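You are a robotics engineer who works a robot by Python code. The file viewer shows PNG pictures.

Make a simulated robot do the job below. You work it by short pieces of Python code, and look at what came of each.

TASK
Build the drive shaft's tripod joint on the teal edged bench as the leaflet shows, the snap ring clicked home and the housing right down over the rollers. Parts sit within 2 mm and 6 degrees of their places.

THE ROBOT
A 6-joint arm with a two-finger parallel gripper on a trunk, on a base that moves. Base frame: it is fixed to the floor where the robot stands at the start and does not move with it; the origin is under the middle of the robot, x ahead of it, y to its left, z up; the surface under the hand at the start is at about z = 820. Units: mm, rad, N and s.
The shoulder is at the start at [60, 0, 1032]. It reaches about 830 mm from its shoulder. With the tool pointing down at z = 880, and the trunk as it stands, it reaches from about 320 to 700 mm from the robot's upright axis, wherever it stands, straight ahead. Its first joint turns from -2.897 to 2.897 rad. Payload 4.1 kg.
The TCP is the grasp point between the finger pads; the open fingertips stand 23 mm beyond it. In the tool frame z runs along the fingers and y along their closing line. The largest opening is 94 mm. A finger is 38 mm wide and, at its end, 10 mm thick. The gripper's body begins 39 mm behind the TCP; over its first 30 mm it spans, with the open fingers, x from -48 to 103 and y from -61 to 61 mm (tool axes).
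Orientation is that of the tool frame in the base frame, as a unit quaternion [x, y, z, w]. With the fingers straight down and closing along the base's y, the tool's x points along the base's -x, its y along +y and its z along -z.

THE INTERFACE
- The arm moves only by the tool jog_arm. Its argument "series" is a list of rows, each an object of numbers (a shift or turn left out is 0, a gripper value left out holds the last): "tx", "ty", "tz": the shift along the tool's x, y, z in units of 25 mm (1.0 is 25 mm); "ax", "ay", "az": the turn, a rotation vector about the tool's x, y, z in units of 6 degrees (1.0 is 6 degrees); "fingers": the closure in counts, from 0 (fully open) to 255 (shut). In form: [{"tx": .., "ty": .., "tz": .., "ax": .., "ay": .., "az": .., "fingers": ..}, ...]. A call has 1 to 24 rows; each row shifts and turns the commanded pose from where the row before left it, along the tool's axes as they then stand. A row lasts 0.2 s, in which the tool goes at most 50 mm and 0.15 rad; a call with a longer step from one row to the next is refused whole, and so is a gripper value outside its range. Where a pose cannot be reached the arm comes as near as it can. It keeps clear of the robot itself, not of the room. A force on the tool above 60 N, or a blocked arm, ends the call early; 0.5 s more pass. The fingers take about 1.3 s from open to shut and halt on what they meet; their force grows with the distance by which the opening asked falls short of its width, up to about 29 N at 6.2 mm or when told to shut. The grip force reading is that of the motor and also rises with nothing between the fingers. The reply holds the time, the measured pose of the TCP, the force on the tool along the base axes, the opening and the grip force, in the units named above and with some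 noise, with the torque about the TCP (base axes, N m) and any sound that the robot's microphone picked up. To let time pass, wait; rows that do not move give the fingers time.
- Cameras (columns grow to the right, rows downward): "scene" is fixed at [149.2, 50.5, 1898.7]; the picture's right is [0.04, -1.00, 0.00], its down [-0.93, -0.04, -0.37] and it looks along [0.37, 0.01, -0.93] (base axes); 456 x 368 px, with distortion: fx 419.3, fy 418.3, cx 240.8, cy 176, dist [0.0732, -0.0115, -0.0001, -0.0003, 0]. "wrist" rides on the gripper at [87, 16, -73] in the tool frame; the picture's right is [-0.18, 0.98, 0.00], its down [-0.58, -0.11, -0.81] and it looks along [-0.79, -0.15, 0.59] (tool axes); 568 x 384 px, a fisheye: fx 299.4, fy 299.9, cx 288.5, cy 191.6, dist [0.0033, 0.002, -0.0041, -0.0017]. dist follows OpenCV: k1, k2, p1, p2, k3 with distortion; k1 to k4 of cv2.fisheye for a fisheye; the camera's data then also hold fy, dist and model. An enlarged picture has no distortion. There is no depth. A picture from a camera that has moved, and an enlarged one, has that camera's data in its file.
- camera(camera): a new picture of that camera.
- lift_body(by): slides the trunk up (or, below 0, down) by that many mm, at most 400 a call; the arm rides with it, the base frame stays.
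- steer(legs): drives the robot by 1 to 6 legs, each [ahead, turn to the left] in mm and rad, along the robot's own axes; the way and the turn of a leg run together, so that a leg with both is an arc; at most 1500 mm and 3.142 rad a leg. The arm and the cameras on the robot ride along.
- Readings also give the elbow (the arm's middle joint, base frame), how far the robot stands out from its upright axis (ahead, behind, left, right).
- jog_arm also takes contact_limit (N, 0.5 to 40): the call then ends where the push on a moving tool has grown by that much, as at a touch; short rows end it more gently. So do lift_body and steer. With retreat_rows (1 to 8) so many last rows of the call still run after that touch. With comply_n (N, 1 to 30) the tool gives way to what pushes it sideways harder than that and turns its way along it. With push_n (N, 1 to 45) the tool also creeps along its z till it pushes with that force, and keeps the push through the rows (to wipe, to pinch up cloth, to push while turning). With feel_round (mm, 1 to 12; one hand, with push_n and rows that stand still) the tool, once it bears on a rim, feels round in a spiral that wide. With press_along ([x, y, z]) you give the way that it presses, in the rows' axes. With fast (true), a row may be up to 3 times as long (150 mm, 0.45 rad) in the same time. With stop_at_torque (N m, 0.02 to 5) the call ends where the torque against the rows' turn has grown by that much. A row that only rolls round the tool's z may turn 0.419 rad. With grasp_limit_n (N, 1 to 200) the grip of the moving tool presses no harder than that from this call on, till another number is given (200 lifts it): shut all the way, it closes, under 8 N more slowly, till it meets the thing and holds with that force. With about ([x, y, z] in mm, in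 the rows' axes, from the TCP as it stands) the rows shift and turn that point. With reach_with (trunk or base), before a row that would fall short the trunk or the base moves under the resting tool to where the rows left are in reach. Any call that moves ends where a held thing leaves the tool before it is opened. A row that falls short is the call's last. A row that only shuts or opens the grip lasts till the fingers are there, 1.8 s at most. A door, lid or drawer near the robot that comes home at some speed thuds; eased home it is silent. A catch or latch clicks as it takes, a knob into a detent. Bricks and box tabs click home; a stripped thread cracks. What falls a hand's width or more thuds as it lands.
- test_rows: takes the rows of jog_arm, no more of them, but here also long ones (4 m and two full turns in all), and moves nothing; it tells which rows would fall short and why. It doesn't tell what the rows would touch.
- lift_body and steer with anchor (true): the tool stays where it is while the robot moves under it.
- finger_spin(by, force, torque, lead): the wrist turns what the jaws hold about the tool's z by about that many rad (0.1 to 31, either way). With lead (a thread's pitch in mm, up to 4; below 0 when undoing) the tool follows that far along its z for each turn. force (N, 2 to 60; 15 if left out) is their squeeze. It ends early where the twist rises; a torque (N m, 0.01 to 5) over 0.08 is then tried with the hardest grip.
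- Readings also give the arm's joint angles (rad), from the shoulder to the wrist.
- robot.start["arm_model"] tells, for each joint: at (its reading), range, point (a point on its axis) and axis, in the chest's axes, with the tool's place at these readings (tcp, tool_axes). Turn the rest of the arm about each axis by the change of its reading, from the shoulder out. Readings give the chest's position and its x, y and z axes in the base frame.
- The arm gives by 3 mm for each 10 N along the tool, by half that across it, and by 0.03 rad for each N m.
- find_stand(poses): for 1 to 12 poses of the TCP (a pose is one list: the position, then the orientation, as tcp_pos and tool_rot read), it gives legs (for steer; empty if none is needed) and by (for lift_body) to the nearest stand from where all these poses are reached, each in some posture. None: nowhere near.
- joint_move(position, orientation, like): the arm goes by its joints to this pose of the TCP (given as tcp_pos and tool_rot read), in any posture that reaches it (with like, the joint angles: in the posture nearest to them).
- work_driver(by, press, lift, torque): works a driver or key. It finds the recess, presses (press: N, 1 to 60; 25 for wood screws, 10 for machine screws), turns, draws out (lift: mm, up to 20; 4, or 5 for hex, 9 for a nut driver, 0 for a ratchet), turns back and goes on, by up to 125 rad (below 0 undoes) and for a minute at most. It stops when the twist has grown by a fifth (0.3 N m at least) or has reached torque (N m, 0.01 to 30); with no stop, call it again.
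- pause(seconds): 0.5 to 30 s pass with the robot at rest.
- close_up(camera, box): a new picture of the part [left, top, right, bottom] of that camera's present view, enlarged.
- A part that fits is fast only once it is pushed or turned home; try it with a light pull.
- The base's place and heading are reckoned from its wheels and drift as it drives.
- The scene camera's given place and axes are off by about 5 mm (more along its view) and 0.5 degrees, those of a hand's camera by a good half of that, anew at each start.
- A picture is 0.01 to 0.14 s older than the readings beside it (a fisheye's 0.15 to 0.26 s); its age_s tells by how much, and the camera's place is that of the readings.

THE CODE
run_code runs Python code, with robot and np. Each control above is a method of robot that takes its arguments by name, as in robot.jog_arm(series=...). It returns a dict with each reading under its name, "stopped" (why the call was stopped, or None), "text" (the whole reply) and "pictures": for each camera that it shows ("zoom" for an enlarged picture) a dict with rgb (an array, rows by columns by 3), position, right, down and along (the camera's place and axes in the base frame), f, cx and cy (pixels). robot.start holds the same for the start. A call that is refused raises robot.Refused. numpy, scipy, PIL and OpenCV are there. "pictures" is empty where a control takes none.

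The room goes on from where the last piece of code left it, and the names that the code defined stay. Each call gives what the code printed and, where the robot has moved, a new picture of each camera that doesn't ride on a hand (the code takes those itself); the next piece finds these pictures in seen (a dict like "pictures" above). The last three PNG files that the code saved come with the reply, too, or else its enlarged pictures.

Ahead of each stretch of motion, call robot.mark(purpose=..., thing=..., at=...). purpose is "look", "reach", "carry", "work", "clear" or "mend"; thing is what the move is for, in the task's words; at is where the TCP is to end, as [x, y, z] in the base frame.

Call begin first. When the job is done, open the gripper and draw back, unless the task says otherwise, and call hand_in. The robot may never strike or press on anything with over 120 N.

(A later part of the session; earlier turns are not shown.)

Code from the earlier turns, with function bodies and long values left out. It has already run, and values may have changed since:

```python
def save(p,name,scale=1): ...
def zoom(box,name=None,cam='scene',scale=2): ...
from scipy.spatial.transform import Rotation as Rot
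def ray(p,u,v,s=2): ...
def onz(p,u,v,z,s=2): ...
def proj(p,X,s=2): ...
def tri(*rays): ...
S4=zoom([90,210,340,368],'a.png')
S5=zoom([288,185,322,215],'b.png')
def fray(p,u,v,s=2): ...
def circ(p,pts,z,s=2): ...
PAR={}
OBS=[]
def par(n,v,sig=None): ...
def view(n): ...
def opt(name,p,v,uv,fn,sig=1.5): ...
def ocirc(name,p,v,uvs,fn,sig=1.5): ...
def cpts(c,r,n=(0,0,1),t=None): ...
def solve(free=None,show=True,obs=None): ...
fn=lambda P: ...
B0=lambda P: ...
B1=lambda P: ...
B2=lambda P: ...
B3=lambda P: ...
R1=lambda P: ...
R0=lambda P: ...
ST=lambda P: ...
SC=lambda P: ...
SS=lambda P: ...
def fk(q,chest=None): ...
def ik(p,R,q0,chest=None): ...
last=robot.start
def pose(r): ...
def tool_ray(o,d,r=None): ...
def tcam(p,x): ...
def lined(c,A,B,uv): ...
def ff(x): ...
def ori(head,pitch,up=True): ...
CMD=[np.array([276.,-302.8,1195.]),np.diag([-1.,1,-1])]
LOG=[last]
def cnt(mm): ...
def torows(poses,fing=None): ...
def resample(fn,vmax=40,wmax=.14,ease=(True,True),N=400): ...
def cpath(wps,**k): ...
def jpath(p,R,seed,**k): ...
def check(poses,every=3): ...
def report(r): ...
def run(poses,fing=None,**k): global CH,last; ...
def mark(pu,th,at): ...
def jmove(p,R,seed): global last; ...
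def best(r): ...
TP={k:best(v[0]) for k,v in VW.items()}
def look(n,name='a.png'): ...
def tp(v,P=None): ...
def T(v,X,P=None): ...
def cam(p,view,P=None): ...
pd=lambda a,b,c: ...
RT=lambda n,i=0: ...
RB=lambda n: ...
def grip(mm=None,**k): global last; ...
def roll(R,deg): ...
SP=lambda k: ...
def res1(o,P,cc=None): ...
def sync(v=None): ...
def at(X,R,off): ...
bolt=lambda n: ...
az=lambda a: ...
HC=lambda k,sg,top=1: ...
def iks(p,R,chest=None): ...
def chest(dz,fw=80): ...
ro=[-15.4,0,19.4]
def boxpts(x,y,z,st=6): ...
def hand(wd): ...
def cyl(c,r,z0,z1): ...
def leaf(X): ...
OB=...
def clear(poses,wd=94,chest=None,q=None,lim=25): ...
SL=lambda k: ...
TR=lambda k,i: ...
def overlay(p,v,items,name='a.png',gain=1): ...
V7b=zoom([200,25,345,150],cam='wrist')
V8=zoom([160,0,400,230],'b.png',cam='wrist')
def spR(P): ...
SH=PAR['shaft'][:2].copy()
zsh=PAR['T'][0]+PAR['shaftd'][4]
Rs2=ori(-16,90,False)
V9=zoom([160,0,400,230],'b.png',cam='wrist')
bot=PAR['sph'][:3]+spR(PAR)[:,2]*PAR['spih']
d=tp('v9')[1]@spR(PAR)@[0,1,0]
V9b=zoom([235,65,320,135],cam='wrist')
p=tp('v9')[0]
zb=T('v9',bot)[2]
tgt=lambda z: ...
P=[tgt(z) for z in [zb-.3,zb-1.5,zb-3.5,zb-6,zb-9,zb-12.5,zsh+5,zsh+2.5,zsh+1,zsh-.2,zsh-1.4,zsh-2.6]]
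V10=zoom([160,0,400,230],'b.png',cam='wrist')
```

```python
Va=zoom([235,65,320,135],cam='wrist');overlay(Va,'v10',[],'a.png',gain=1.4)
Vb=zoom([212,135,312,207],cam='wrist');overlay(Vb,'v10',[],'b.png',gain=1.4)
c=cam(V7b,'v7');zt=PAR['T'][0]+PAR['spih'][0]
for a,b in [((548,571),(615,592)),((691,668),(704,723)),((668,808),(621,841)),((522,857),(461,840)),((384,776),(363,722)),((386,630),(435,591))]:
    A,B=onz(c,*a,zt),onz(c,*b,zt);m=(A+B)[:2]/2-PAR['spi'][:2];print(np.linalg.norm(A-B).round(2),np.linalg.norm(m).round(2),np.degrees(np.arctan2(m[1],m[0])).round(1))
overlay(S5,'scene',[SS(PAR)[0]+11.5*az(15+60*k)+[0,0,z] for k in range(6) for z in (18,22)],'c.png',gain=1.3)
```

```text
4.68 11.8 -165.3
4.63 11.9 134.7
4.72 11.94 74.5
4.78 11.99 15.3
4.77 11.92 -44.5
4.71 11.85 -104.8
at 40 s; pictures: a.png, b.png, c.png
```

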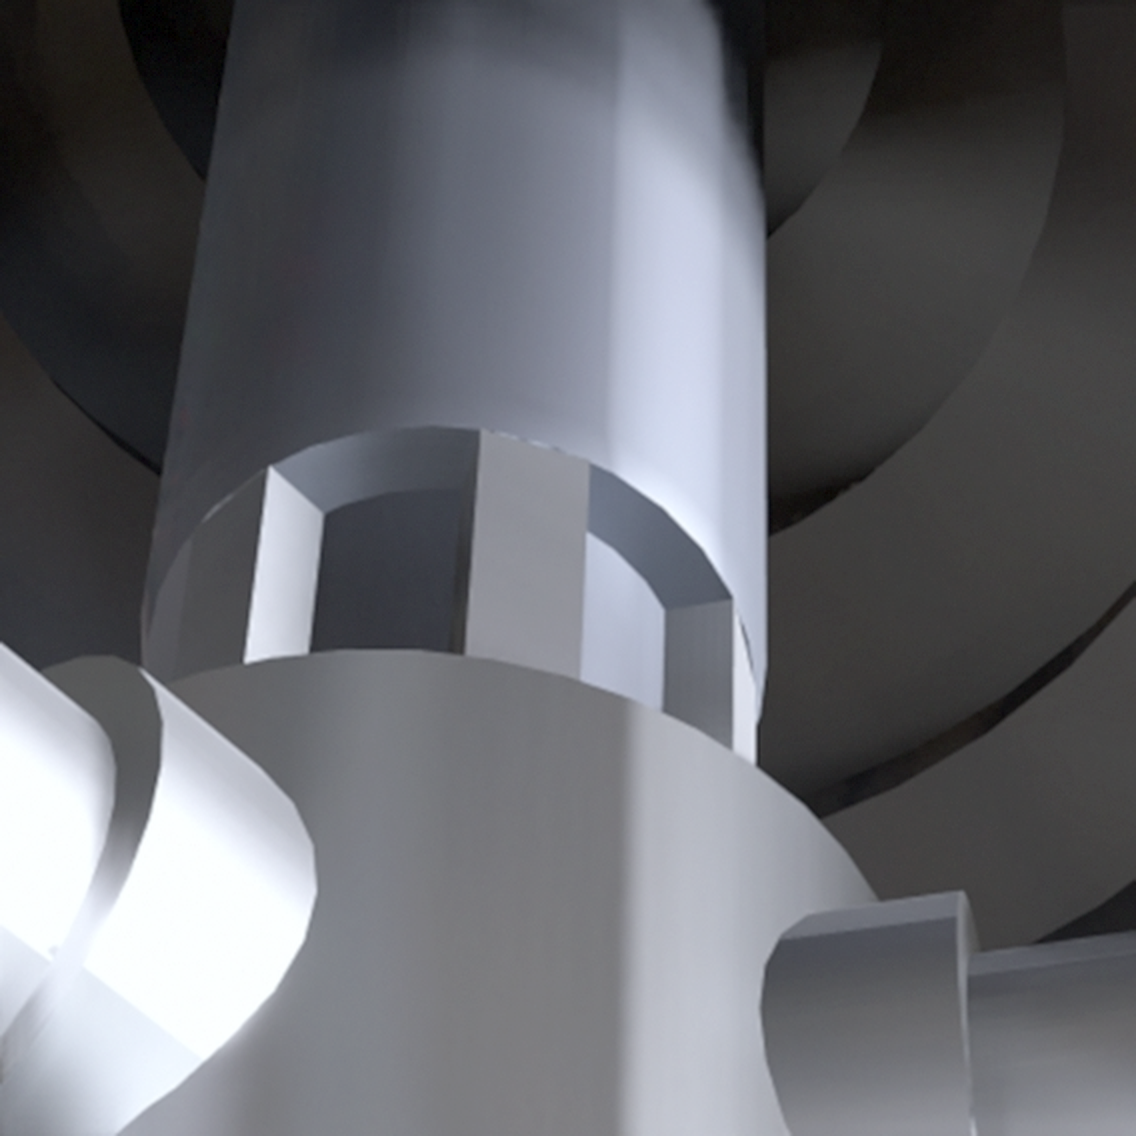

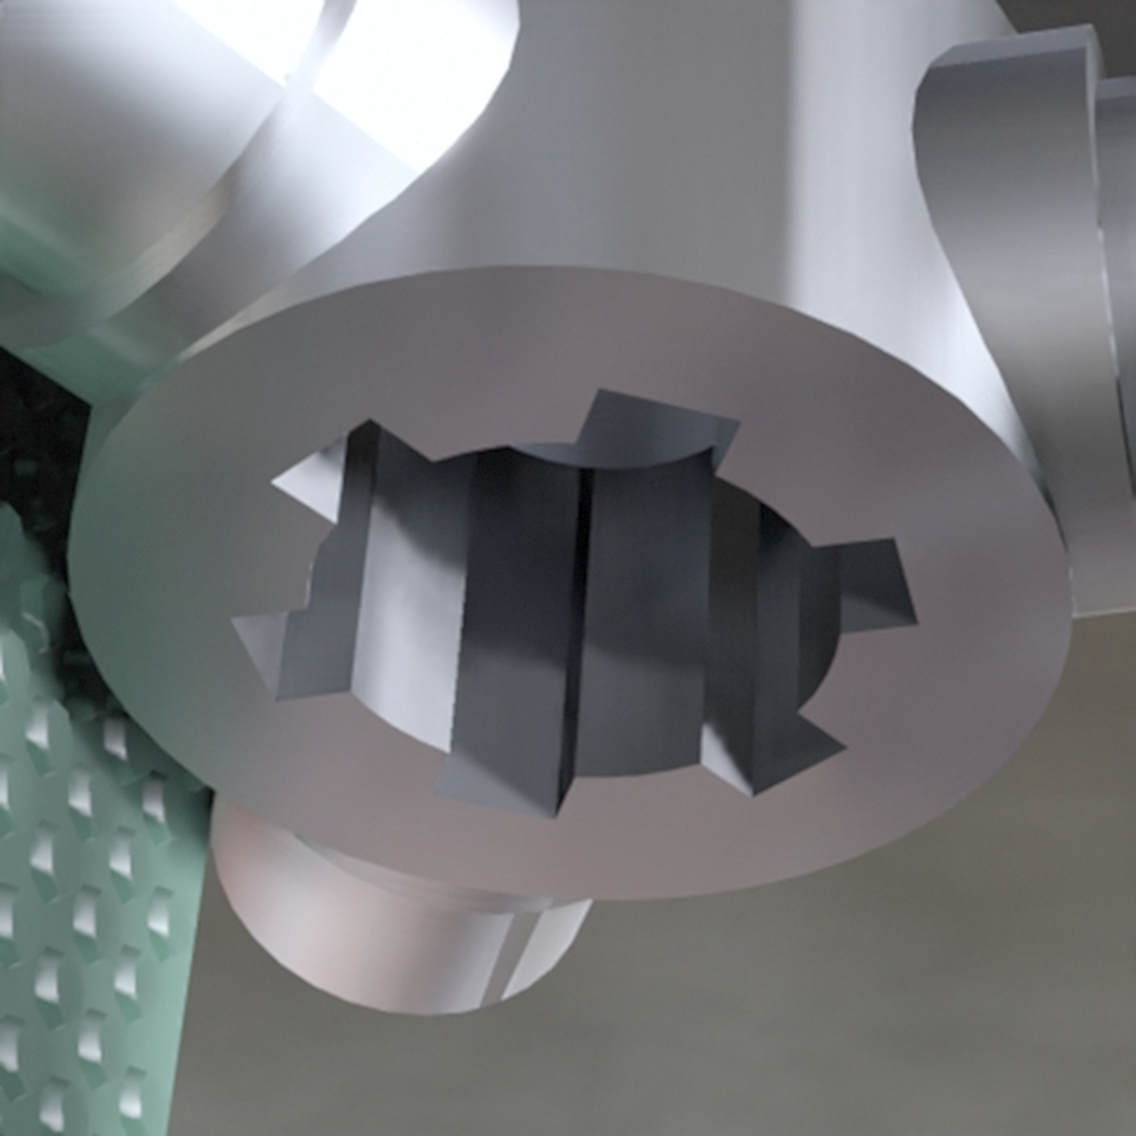

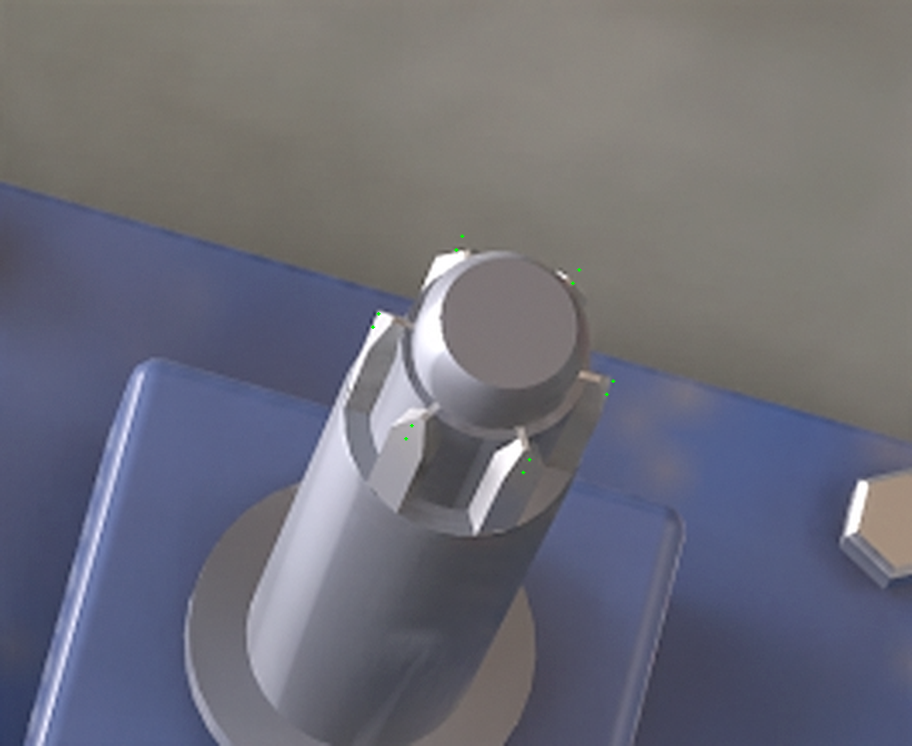

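```python
par('sw',[2.36,2.1,11.55])
cs=[((917,623),(893,537)),((741,421),(600,388)),((370,419),(271,483)),((231,619),(277,700)),((435,793),(556,819)),((753,797),(847,747))]
for k,(a,b) in enumerate(cs):
    for uv,sg in ((a,1),(b,-1)):
        opt('sphc',Vb,'tool',uv,lambda P,k=k,sg=sg:P['sph'][:3]+spR(P)@(P['slot'][1]*az(90-60*k)+sg*P['sw'][0]*az(180-60*k)),2)
ocirc('sph',Vb,'tool',[(68,565),(545,265),(1072,610),(630,899)],lambda P:(P['sph'][:3],P['spi'][2],spR(P)[:,2]),2)
ocirc('sph',Va,'tool',[(245,662),(385,649),(580,679),(755,767),(860,878)],lambda P:(P['sph'][:3]+spR(P)[:,2]*P['spih'],P['spi'][2],spR(P)[:,2]),2)
TC=lambda k,sg:(lambda P:SS(P)[0]+P['sw'][2]*az(P['spl'][0]+60*k)+sg*P['sw'][1]*az(P['spl'][0]+60*k+90))
for uv,k,sg in (((269,466),3,-1),((481,429),2,1),((590,462),2,-1),((734,599),1,1),((188,541),3,1)):opt('tc',Va,'v10',uv,TC(k,sg),2)
for uv,k,sg in (((293,457),3,-1),((505,421),2,1),((614,454),2,-1),((757,591),1,1)):opt('tc',V9b,'v9',uv,TC(k,sg),2)
ocirc('SS',Va,'v10',[(142,615),(205,517),(350,436),(430,426),(660,504),(767,670)],SS,2)
ocirc('ST',Vb,'v10',[(510,447),(590,468),(650,466),(714,447)],ST,2)
opt('b_nr',V10,'v10',(166,63),bolt('b_nr'),2)
OBS[:]=[o for o in OBS if not(o[0]=='spl' and o[3]=='v8')]
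solve(show=['wrist','shaft','v9','v10','spl','sw','shaftd']);print(PAR['sph'][:3],np.degrees(PAR['sph'][3:]))
bot=PAR['sph'][:3]+spR(PAR)[:,2]*PAR['spih']
for v in ('v9','v10'):
    d=tp(v)[1]@spR(PAR)@[0,1,0];print(v,T(v,bot)-PAR['shaft'],T(v,PAR['sph'][:3])-PAR['shaft'],np.degrees(np.arctan2(d[1],d[0])))
```

```text
wrist [ 87.19  20.06 -70.24  -3.6    3.43  -1.46] +- [0.29 0.18 0.36 1.09 1.04 1.03]
shaft [466.78 -93.19 962.41] +- [0.25 0.22 0.35]
shaftd [  6.52  17.93  40.5   11.74 113.56] +- [0.11 0.09 0.35 0.05 0.37]
spl [ 15.49  10.27 135.72] +- [0.24 0.16 0.42]
v9 [ 0.17 -0.44  0.16 -0.36  0.15  0.16] +- [0.27 0.24 0.36 1.37 1.38 1.44]
v10 [-0.23 -0.32 -0.5   0.36  0.37 -0.64] +- [0.29 0.24 0.37 1.36 1.38 1.48]
sw [ 2.4   2.11 11.45] +- [0.03 0.03 0.05]
bad [('B0', 'scene', 3.4), ('B1', 'scene', 2.3), ('padS', 'scene', 2.2), ('B2', 'v1', 2.2), ('spl', 'scene', 2.4), ('hc', 'v5', 3.5), ('ring', 'v8', 2.6), ('tc', 'v10', 2.9), ('SS', 'v10', 4.0)]
[-0.17 -6.45  3.7 ] [-0.01  0.31 -0.5 ]
v9 [-0.71 -1.   -8.58] [-0.43 -0.87 13.65] 74.49795212287812
v10 [-0.6  -0.16 -8.93] [-0.51 -0.02 13.31] 74.5380128863333
at 40 s; pictures: none, as the robot has not moved
```

```python
p=tp('v10')[0];CMD[:]=p,Rs2
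Rs3=ori(-15,90,False);t1=at(p+Rs2@bot+[.6,.15,0],Rs3,bot)
mark('work','spider',at(np.r_[SH,zsh],Rs3,bot)[0])
run([t1]*6,push_n=12)
print(last['text'][-300:])
look('v11',None);V11=zoom([160,0,400,230],'b.png',cam='wrist');print(T('v11',bot))
```

```text
t 41.7 tcp [468.  -86.6 978.9] d [-0.36  0.16 -0.48] dR [-6.  3. -7.] F [-1.8, 1.2, 9.1] M [-0.08, -0.03, -0.01] w 53.9 28.8 stop: None
{'mean force': [-1.21, 0.34, 10.67], "joints allow a turn about the tool's z of": [2.967, -2.967]}
ints allow a turn about the tool's z of: [2.967, -2.967]
trunk travel left (down, up): [-462.0, 128.0]
robot x, y, heading: [-2.9, -1.9, -0.003]
stands out: [518.0, 255.0, 270.0, 268.0]
chest position: [-0.4, -0.3, 1031.6]
chest axes: [[1.0, 0.0, 0.0006], [0.0, 1.0, -0.0002], [-0.0006, 0.0002, 1.0]]
v11 [468.09 -86.84 979.84] cam in tool [ 87.88  17.34 -74.98] tcp-best [-0.09  0.24 -0.94] [-2.2  2.5  0.3]
[466.42 -93.16 953.93]
at 42 s; pictures: scene, b.png
```

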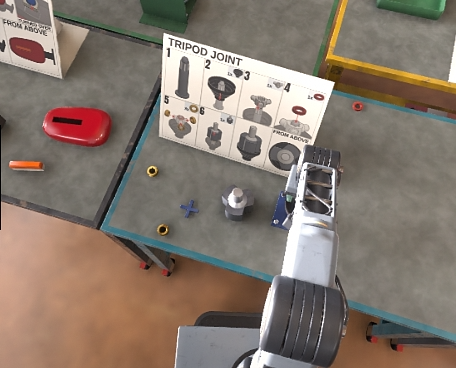

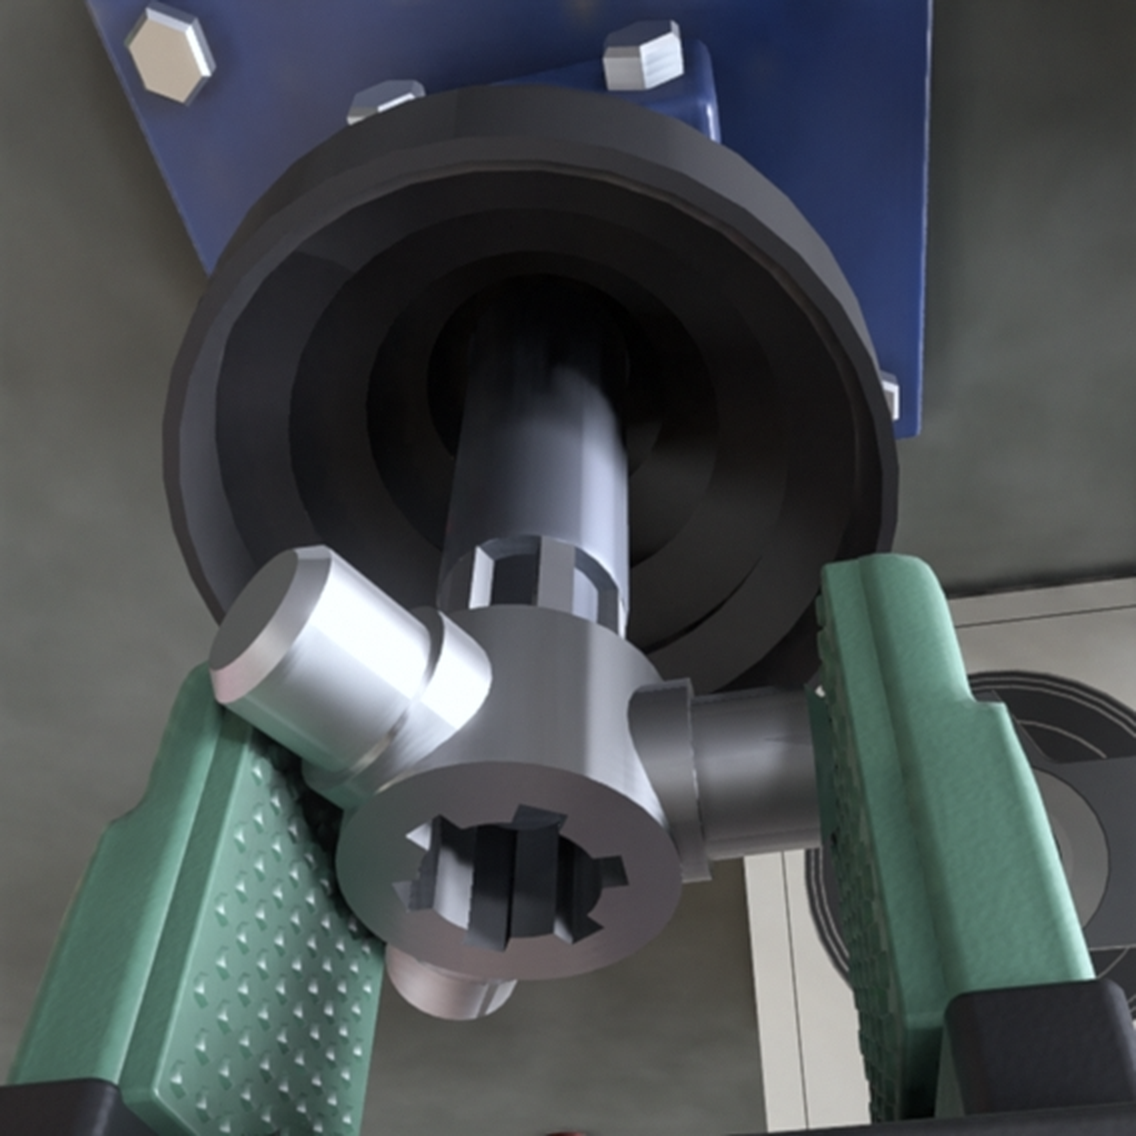

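```python
run([tuple(CMD)]*3,push_n=20,feel_round=2)
look('v12',None);V12=zoom([160,0,400,230],'b.png',cam='wrist');print(T('v12',bot))
```

```text
t 46.2 tcp [468.7 -87.  957.6] d [  0.7  -0.4 -21.3] dR [16. -4. 10.] F [-3.2, -0.4, 0.9] M [-0.03, 0.01, -0.03] w 53.9 28.8 stop: stopped in row 3: it sank and bears again, or is held from two sides; the commanded pose is now the measured one
{'mean force': [0.18, 1.12, 5.96], "joints allow a turn about the tool's z of": [2.967, -2.967], 'the tool went since the first touch': [1.3, -0.5, -22.6], 'stopped in row 3': 'it sank and bears again, or is held from two sides; the commanded pose is now the measured one'}
v12 [469.   -87.03 957.6 ] cam in tool [ 87.4   15.21 -73.98] tcp-best [-0.3   0.03  0.  ] [-1.1 -1.5  2.3]
[467.38 -92.98 931.6 ]
at 46 s; pictures: scene, b.png
```

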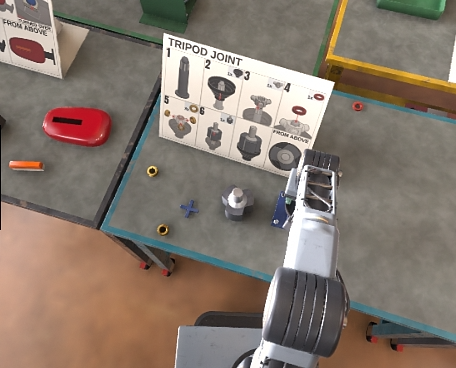

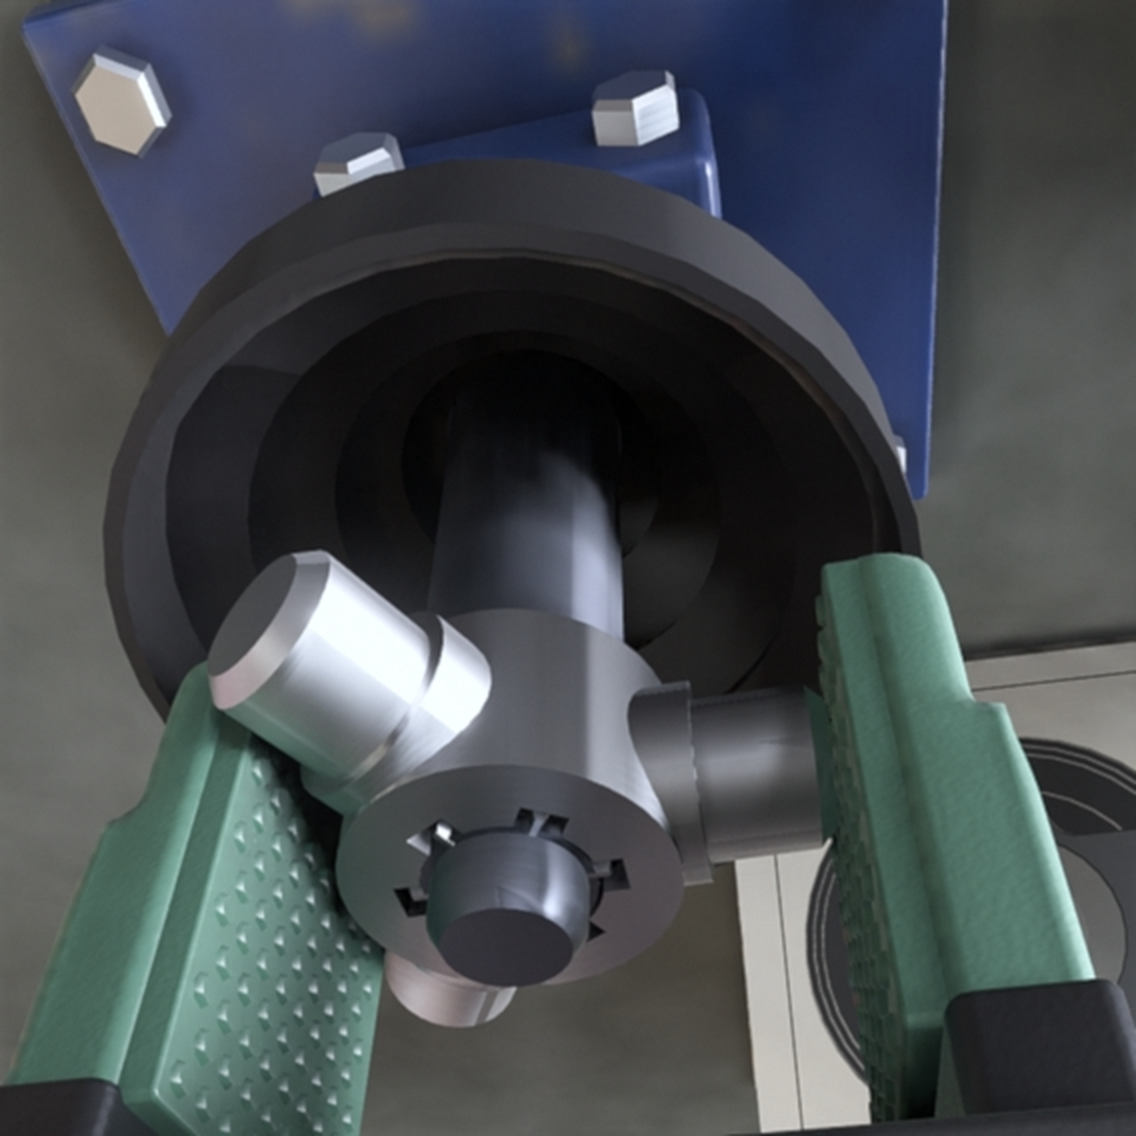

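```python
ocirc('ST',V12,'v12',[(439,945),(505,908),(573,948),(510,986)],ST);opt('b_nr',V12,'v12',(116,107),bolt('b_nr'),2)
solve(show=['wrist','shaft','v12','T','ring','rC'])
SH=PAR['shaft'][:2].copy()
c=cam(S4,'scene');A,B=onz(c,38,236,819.3),onz(c,911,508,819.3);e=(A-B)/np.linalg.norm(A-B);n=np.array([e[1],-e[0],0]);print('edge normal',np.degrees(np.arctan2(n[1],n[0])),A@n)
print('chest',onz(c,323,586,871),onz(c,795,602,871))
Z=zoom([330,295,456,368],'a.png');c2=cam(Z,'scene')
Z2=zoom([160,290,340,368],'b.png')
q=lambda a:[float(x) for x in np.r_[a[0],Rot.from_matrix(a[1]).as_quat()]]
print(robot.find_stand(poses=[q(at(np.r_[PAR['rC'],825],ori(42,35),ro)),q(at(np.r_[PAR['ring'],821],ori(-19,62,False),[15,0,22]))])['text'])
for u,v in ((300,380),(280,440)):X=onz(c2,u,v,50);print(X,X@n,X@e)
```

```text
wrist [ 87.18  20.06 -70.21  -3.7    3.37  -1.57] +- [0.29 0.18 0.35 1.09 1.04 1.02]
T [819.22] +- [0.41]
ring [ 805.3  -267.92] +- [0.64 0.37]
shaft [466.79 -93.17 962.48] +- [0.24 0.21 0.33]
rC [ 831.63 -127.54] +- [0.81 0.5 ]
v12 [-0.04 -0.2  -0.1  -0.71 -0.04  0.28] +- [0.31 0.25 0.32 1.38 1.38 1.48]
bad [('B0', 'scene', 3.4), ('B1', 'scene', 2.3), ('padS', 'scene', 2.3), ('B2', 'v1', 2.2), ('spl', 'scene', 2.4), ('hc', 'v5', 3.5), ('ring', 'v8', 2.6), ('tc', 'v10', 2.9), ('SS', 'v10', 4.0)]
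edge normal -14.930536091115908 284.0339333063244
chest [177.91 193.89 871.  ] [ 179.54 -102.15  871.  ]
legs: [[0.0, -0.321], [237.2, 0.0], [0.0, 0.059]]
by: -200.0
[ 256.77 -479.85   50.  ] 371.7299029217669 -397.49592207326896
[ 224.49 -466.31   50.  ] 337.05827917624526 -392.7218903771727
at 46 s; pictures: scene, a.png, b.png
```

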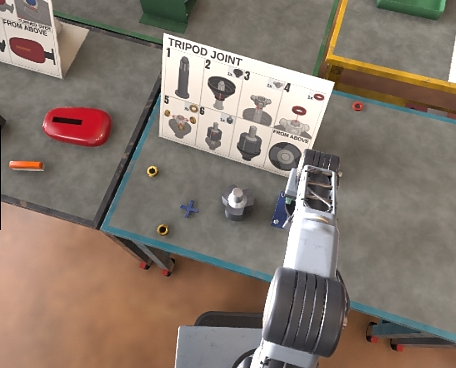

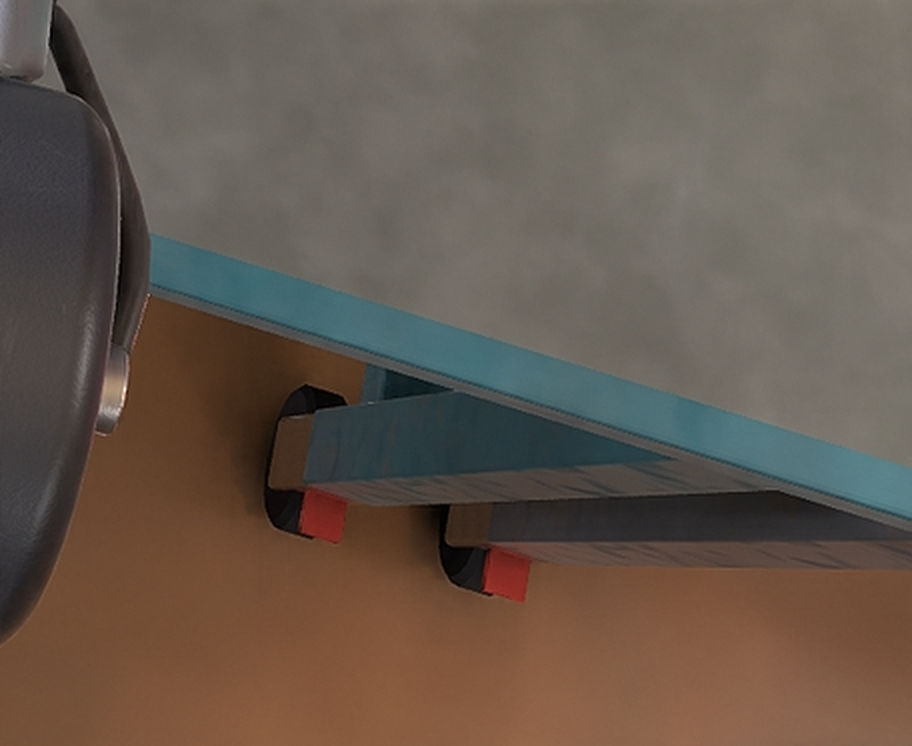

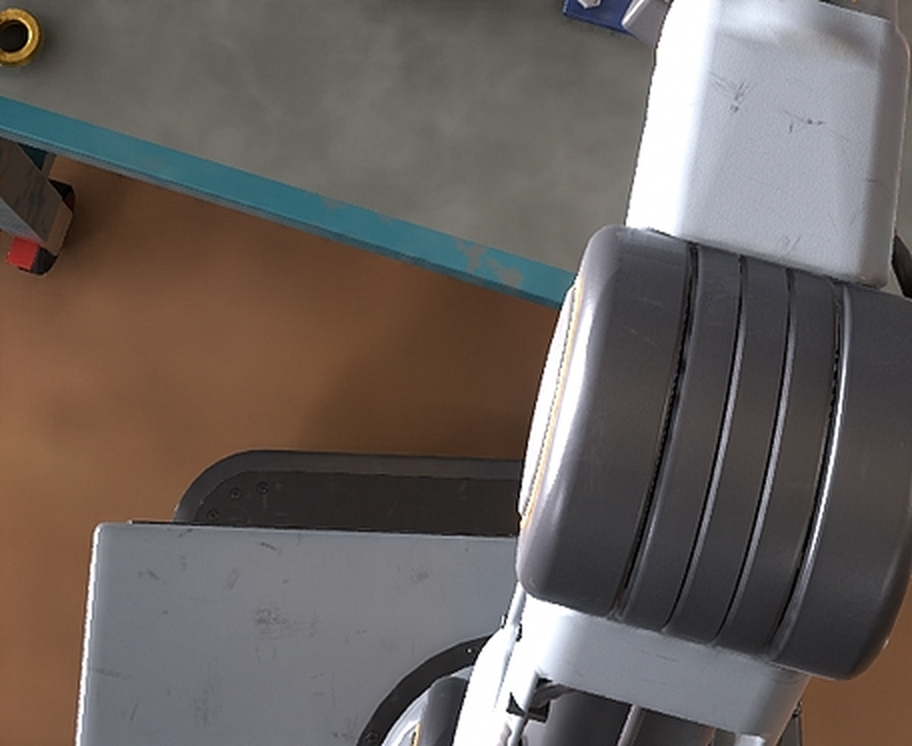

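```python
sync('v12');p=CMD[0].copy()
mark('clear','spider',p+[6,-4,62])
P=[tuple(CMD)]*2+cpath([(p+[0,0,34],CMD[1]),(p+[6,-4,62],ori(-13,87,False))],vmax=25)
run(P,cnt(66))
mark('reach','snap ring',[515,-232,1020])
last=robot.steer(legs=[[0,-.2606],[84,0]]);LOG.append(last);print(last['text'])
CH=(np.array(last['chest position']),np.array(last['chest axes']).T);sync()
look('v13');print(fk(last['joint angles'])[0])
```

```text
t 48.3 tcp [ 475.6  -91.6 1020.2] d [ 0.64 -0.37  0.7 ] dR [ 1.  6. -2.] F [0.6, 0.4, -0.4] M [-0.03, -0.01, 0.02] w 65.4 0.0 stop: None
{"joints allow a turn about the tool's z of": [2.967, -2.967]}
time: 50.3
tcp_pos: [518.9, -230.0, 1020.0]
tool_rot: [0.239, 0.971, -0.005, 0.024]
ft_force: [-1.4, -0.5, 0.5]
moment: [-0.02, -0.05, 0.01]
width: 65.4
gripper_force: 0.1
joint angles: [0.215, 0.223, 0.0, 1.855, 0.0, 1.016, 0.014]
elbow: [231.8, -84.9, 1330.2]
trunk travel left (down, up): [-462.0, 128.0]
robot x, y, heading: [84.0, -23.6, -0.25]
stands out: [522.0, 255.0, 270.0, 268.0]
chest position: [82.1, -21.7, 1032.7]
chest axes: [[0.9677, -0.2522, 0.0012], [0.2522, 0.9677, 0.0], [-0.0011, 0.0003, 1.0]]
v13 [ 518.91 -229.46 1020.66] cam in tool [ 89.39  14.74 -73.76] tcp-best [-0.01 -0.54 -0.66] [ 0.5 -0.5  0.9]
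[ 518.92 -229.19 1021.  ]
at 50 s; pictures: scene, a.png
```

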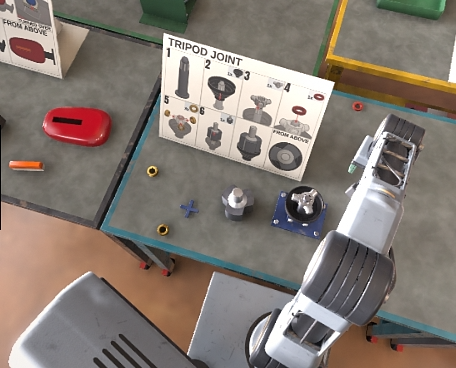

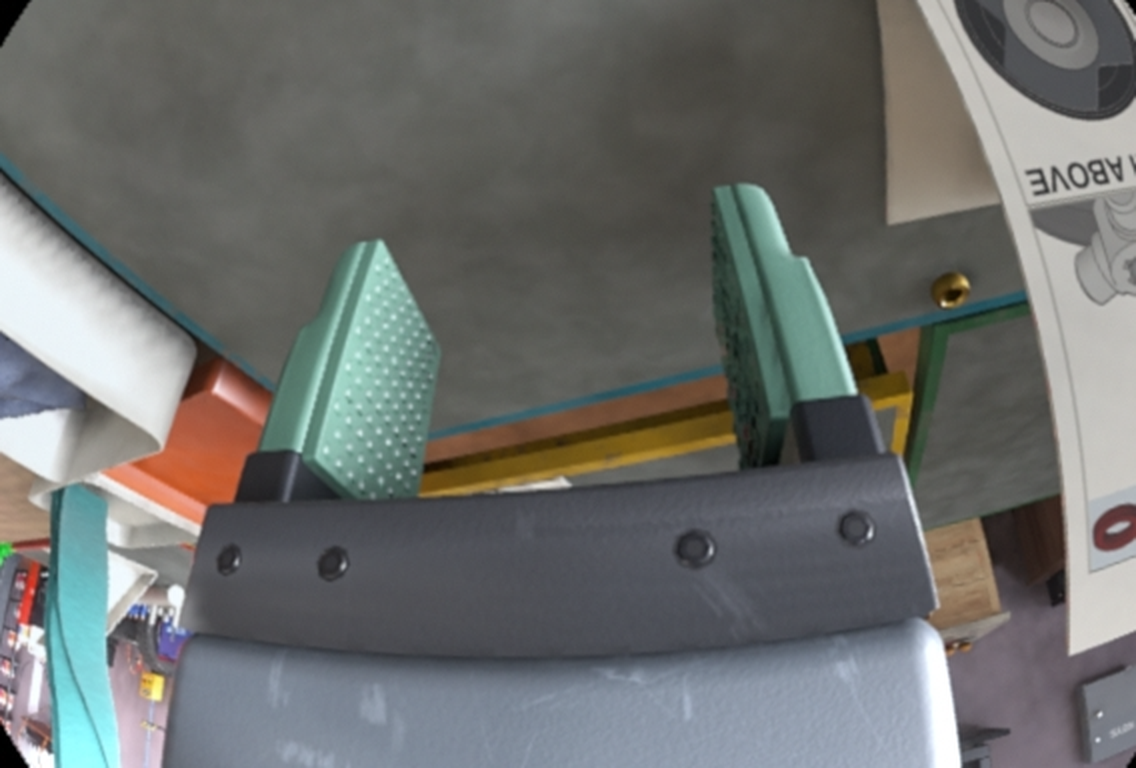

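```python
V13=zoom([430,90,568,340],'b.png',cam='wrist');S13=zoom([335,135,385,185],'c.png')
par('base',[0,0,0],[3,3,.008]);B0c=np.array([82,-22,0.])
def bcor(p,R,P=None):
    b=(P or PAR)['base'];Q=Rot.from_rotvec([0,0,b[2]]).as_matrix();return B0c+Q@(p-B0c)+[b[0],b[1],0],Q@R
def binv(p,R):
    b=PAR['base'];Q=Rot.from_rotvec([0,0,-b[2]]).as_matrix();return B0c+Q@(p-B0c-[b[0],b[1],0]),Q@R
def tp(v,P=None):
    P=P or PAR;p,R=TP[v]
    if v in P:
        if int(v[1:])>=13:p,R=bcor(p,R,P)
        p=p+P[v][:3];R=Rot.from_rotvec(P[v][3:]).as_matrix()@R
    return p,R
def sync(v=None):
    global CH
    CMD[:]=tp(v) if v else bcor(*best(last));CH=bcor(np.array(last['chest position']),np.array(last['chest axes']).T)
OB['spider']=cyl(SH,34,933,955)
Rr=ori(-19,66,False);rg=np.array([19,0,23.])+Rr.T@(2*az(-19)+[0,0,-.8]);print(rg)   # ring's bottom centre in the tool
tg=at(np.r_[PAR['ring'],819.2+20]-3*az(-19),Rr,rg)
P=cpath([([690,-268,935],ori(-22,74,False)),tg],vmax=40);check(P,2);clear(P,66,lim=50)
mark('reach','snap ring',tg[0])
run(P,cnt(46))
look('v14',None);V14=zoom([170,30,400,200],'a.png',cam='wrist')
```

```text
[17.5   0.   24.54]
0  [ 535. -235. 1013.] cam [ 450. -171. 1076.] wr [ 524. -229. 1190.] q [0.21 0.27 1.82 0.   0.98 0.01] 0.05
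2  [ 600. -255.  982.] cam [ 507. -192. 1035.] wr [ 574. -243. 1156.] q [ 0.19  0.46  1.64  0.    0.88 -0.01] 0.1
4  [ 665. -267.  948.] cam [ 567. -206.  992.] wr [ 625. -250. 1120.] q [ 0.16  0.66  1.44  0.01  0.8  -0.02] 0.11
6  [ 731. -268.  913.] cam [ 627. -210.  947.] wr [ 677. -248. 1081.] q [ 0.12  0.87  1.18  0.    0.76 -0.01] 0.13
8  [ 795. -269.  876.] cam [ 688. -212.  901.] wr [ 730. -246. 1039.] q [ 0.09  1.14  0.81  0.    0.79 -0.01] 0.21
9  [ 808. -269.  869.] cam [ 701. -213.  892.] wr [ 740. -245. 1030.] q [ 0.08  1.22  0.69  0.    0.82 -0.  ] 0.12
clear {('fing', 'table'): (20.9, 9), ('fore', 'leaf'): (30.5, 9)}
t 52.8 tcp [ 808.3 -270.   866.4] d [ 0.16 -1.1  -2.34] dR [6. 8. 0.] F [0.0, 0.0, -0.7] M [-0.01, 0.01, 0.01] w 45.6 0.0 stop: None
{"joints allow a turn about the tool's z of": [2.967, -2.967]}
v14 [ 807.06 -269.16  866.13] cam in tool [ 86.18  14.97 -73.42] tcp-best [ 1.24 -0.84  0.27] [1.8 0.  1.9]
at 53 s; pictures: scene, b.png, c.png, a.png
```

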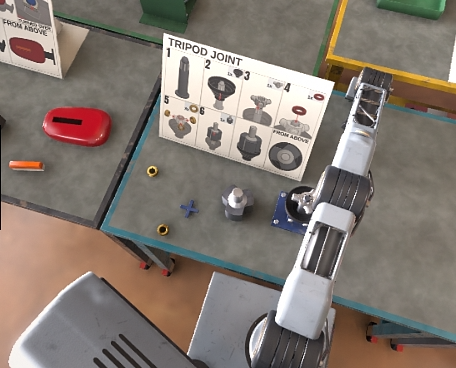

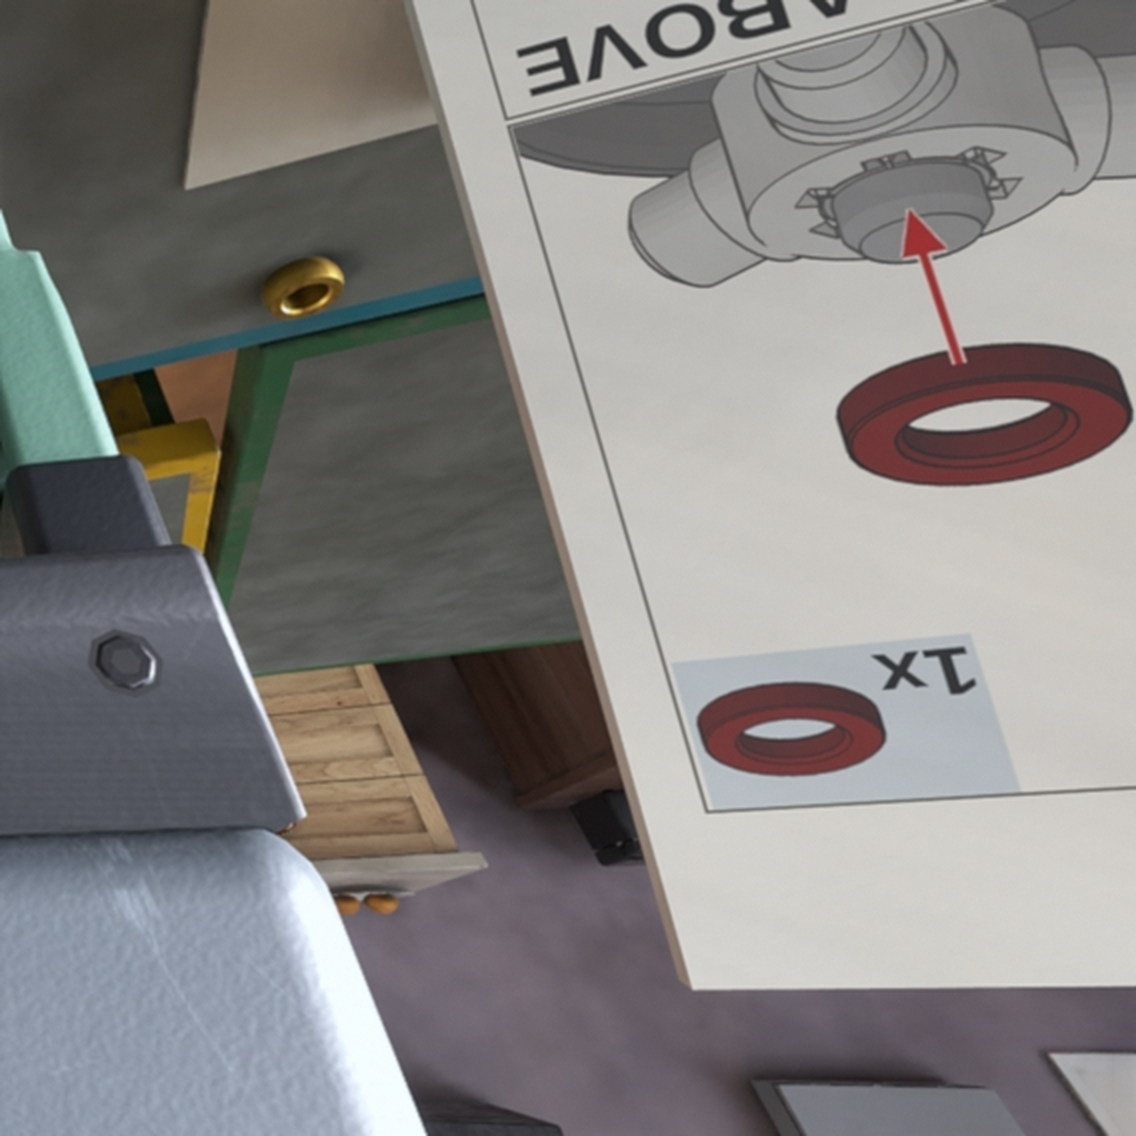

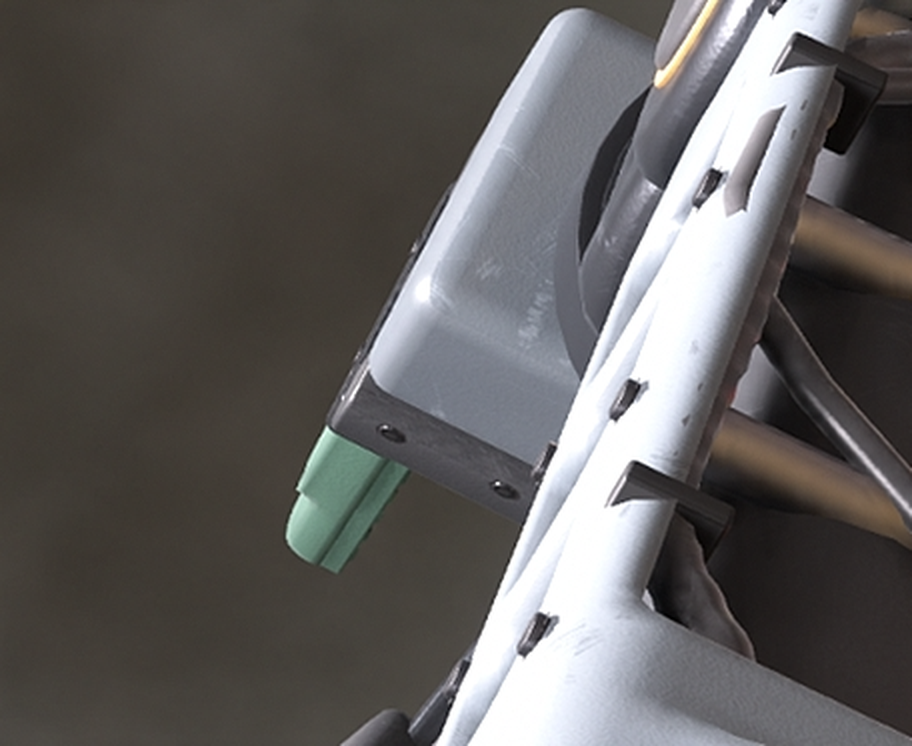

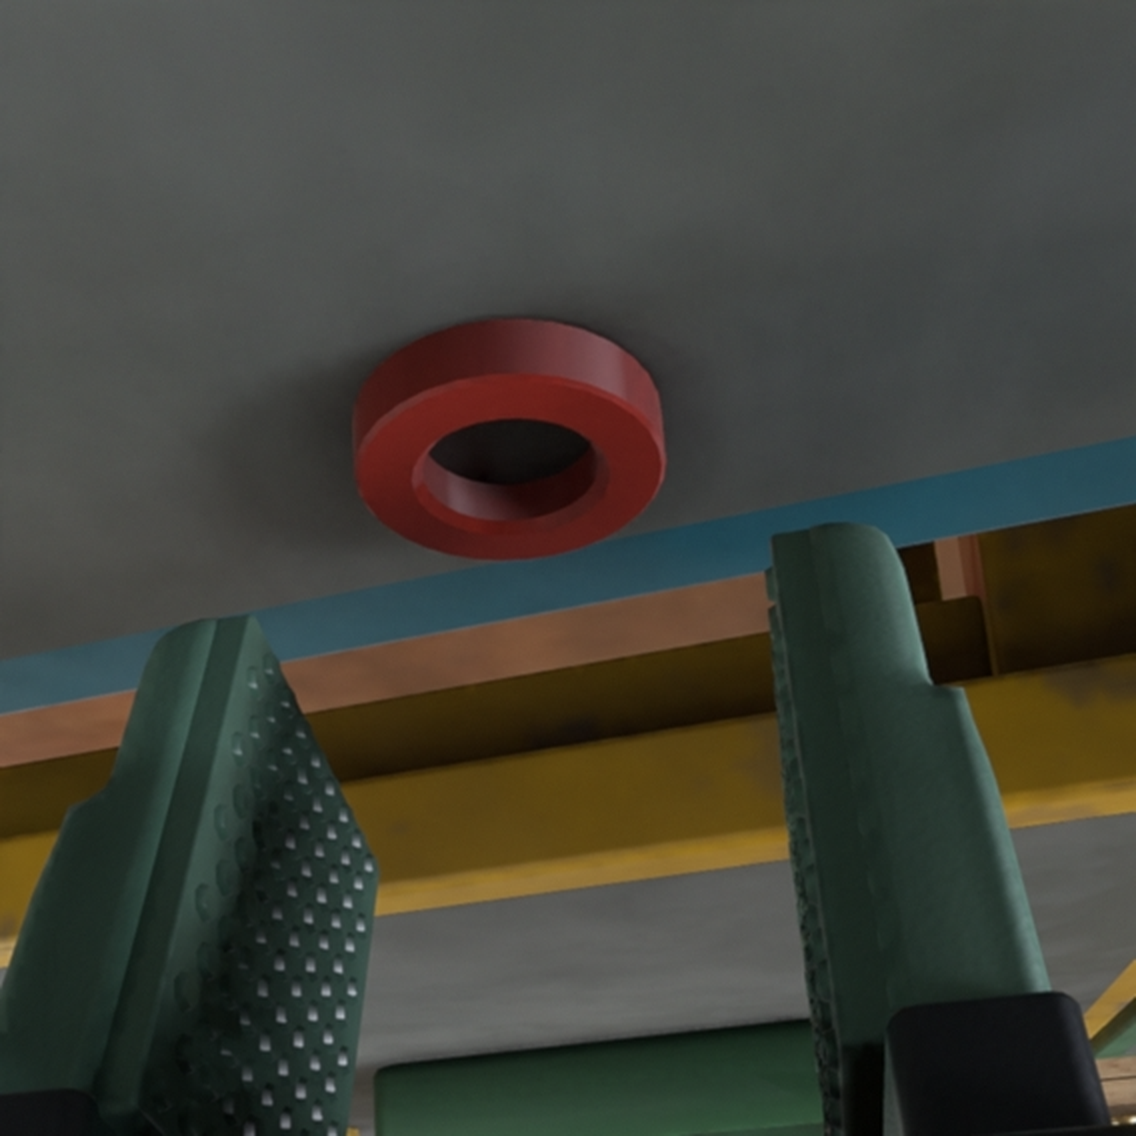

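```python
opt('rC',V13,'v13',(307,297),lambda P:RT('rC')(P)[0],2);opt('ltr',V13,'v13',(693,990),lambda P:P['ltr'],4)
opt('padS',S13,'scene',(337,575),lambda P:T('v13',[P['pad'][0],P['pad'][1]-(93.9-65.4)/2,P['pad'][2]],P),3)
ocirc('R0',V14,'v14',[(357,402),(420,339),(515,319),(600,337),(657,390)],R0,2)
ocirc('R1',V14,'v14',[(355,468),(505,373),(666,455),(505,560)],R1,2.5)
solve(show=['base','ring','ringd','v13','v14','T','rC']);print(PAR['base'][2])
print(T('v14',rg)-R0(PAR)[0])
```

```text
T [819.49] +- [0.4]
ring [ 804.93 -267.87] +- [0.6  0.37]
ringd [14.57  5.01] +- [0.09 0.18]
rC [ 831.77 -127.4 ] +- [0.79 0.49]
v13 [-0.39 -0.46 -1.23 -0.84  2.13 -1.75] +- [0.5  0.5  0.71 1.54 1.8  1.7 ]
base [ 0.84  0.9  -0.  ] +- [0.81 1.58 0.  ]
v14 [ 0.42  0.5  -0.39  0.22 -0.03 -0.01] +- [0.5  0.52 0.42 1.5  1.49 1.5 ]
bad [('B0', 'scene', 3.5), ('B1', 'scene', 2.4), ('padS', 'scene', 2.7), ('B2', 'v1', 2.1), ('B2', 'v2', 2.0), ('spl', 'scene', 2.4), ('hc', 'v5', 3.4), ('ring', 'v8', 2.7), ('tc', 'v10', 2.8), ('SS', 'v10', 3.9)]
-0.0025281613088880958
[-3.13  0.39 16.76]
at 53 s; pictures: none, as the robot has not moved
```

```python
sync('v14');CMD[1]=Rr
d=R0(PAR)[0]-T('v14',rg);p=CMD[0].copy()
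mark('reach','snap ring',p+d)
run([(p+d*np.array([min(1,s*1.3),min(1,s*1.3),s]),Rr) for s in (.2,.47,.72,.87,.95,1)],cnt(40),contact_limit=3)
look('v15',None);V15=zoom([170,30,400,200],'a.png',cam='wrist');overlay(V15,'v15',[R0(PAR),R1(PAR)])
print(T('v15',rg)-R0(PAR)[0])
```

```text
t 54.4 tcp [ 811.3 -268.9  850. ] d [0.48 1.08 1.02] dR [ 5. -3. -2.] F [0.0, -0.6, -0.7] M [0.01, 0.02, -0.02] w 39.4 0.1 stop: None
{"joints allow a turn about the tool's z of": [2.967, -2.967]}
v15 [ 810.22 -268.67  849.74] cam in tool [ 85.55  15.45 -73.64] tcp-best [ 1.08 -0.23  0.26] [-0.3 -1.2  0.1]
[-0.11  0.39  0.71]
at 54 s; pictures: scene, a.png
```

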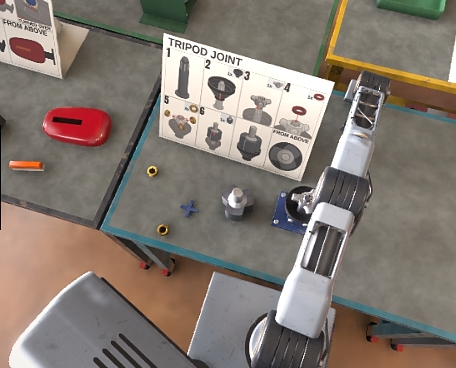

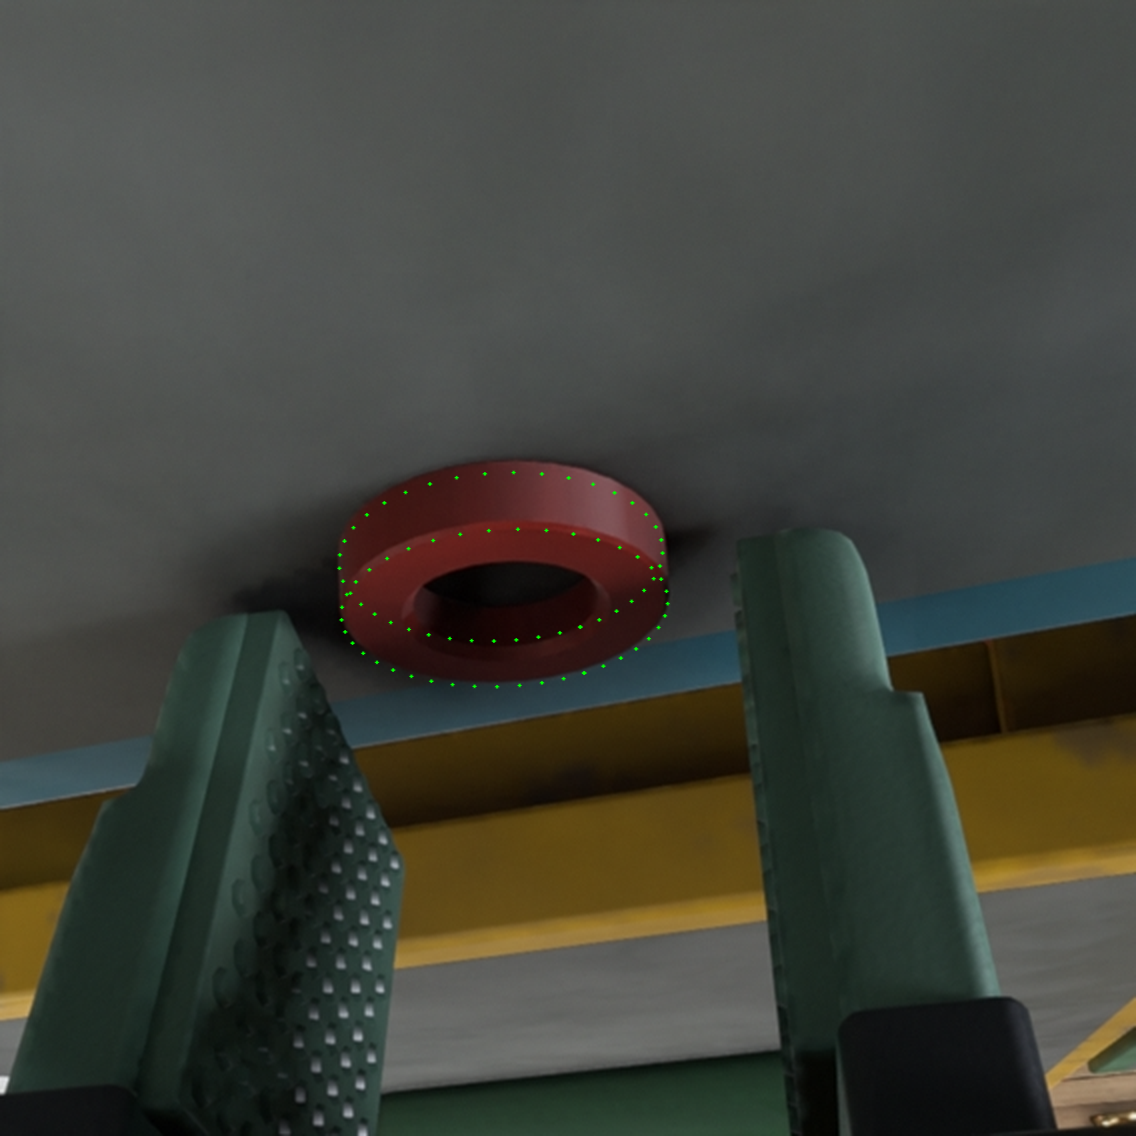

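```python
ocirc('R0',V15,'v15',[(340,545),(400,482),(515,459),(610,478),(663,522)],R0,2)
ocirc('R1',V15,'v15',[(339,605),(510,521),(668,590),(497,682)],R1,2.5)
solve(show=['ring','ringd','v15','T']);print(T('v15',rg)-R0(PAR)[0])
t=(CMD[0]+[0,0,-1.5],Rr)
run([t,t,t],[None,None,255])
look('v16',None);V16=zoom([170,30,400,200],cam='wrist');overlay(V16,'v16',[R0(PAR),R1(PAR)],gain=1.3)
```

```text
T [819.46] +- [0.36]
ring [ 804.78 -267.84] +- [0.57 0.35]
ringd [14.56  5.17] +- [0.08 0.14]
v15 [ 0.38 -0.29  0.28 -0.04  0.06  0.01] +- [0.44 0.41 0.35 1.49 1.49 1.5 ]
bad [('B0', 'scene', 3.6), ('B1', 'scene', 2.4), ('padS', 'scene', 2.7), ('B2', 'v1', 2.1), ('B2', 'v2', 2.0), ('spl', 'scene', 2.4), ('hc', 'v5', 3.4), ('ring', 'v8', 2.7), ('tc', 'v10', 2.8), ('SS', 'v10', 3.9)]
[ 0.73 -0.29  1.02]
t 55.7 tcp [ 811.7 -269.4  848.1] d [0.88 0.58 0.62] dR [ 3. -1. -3.] F [-0.3, -0.7, -0.2] M [-0.05, 0.01, -0.02] w 27.8 28.4 stop: None
{'mean force': [-0.18, -0.28, 0.36], "joints allow a turn about the tool's z of": [2.967, -2.967]}
v16 [ 810.3  -269.07  848.32] cam in tool [ 87.5   14.39 -73.54] tcp-best [ 1.4  -0.33 -0.22] [-0.1  0.1 -0.7]
at 56 s; pictures: scene, a.png
```

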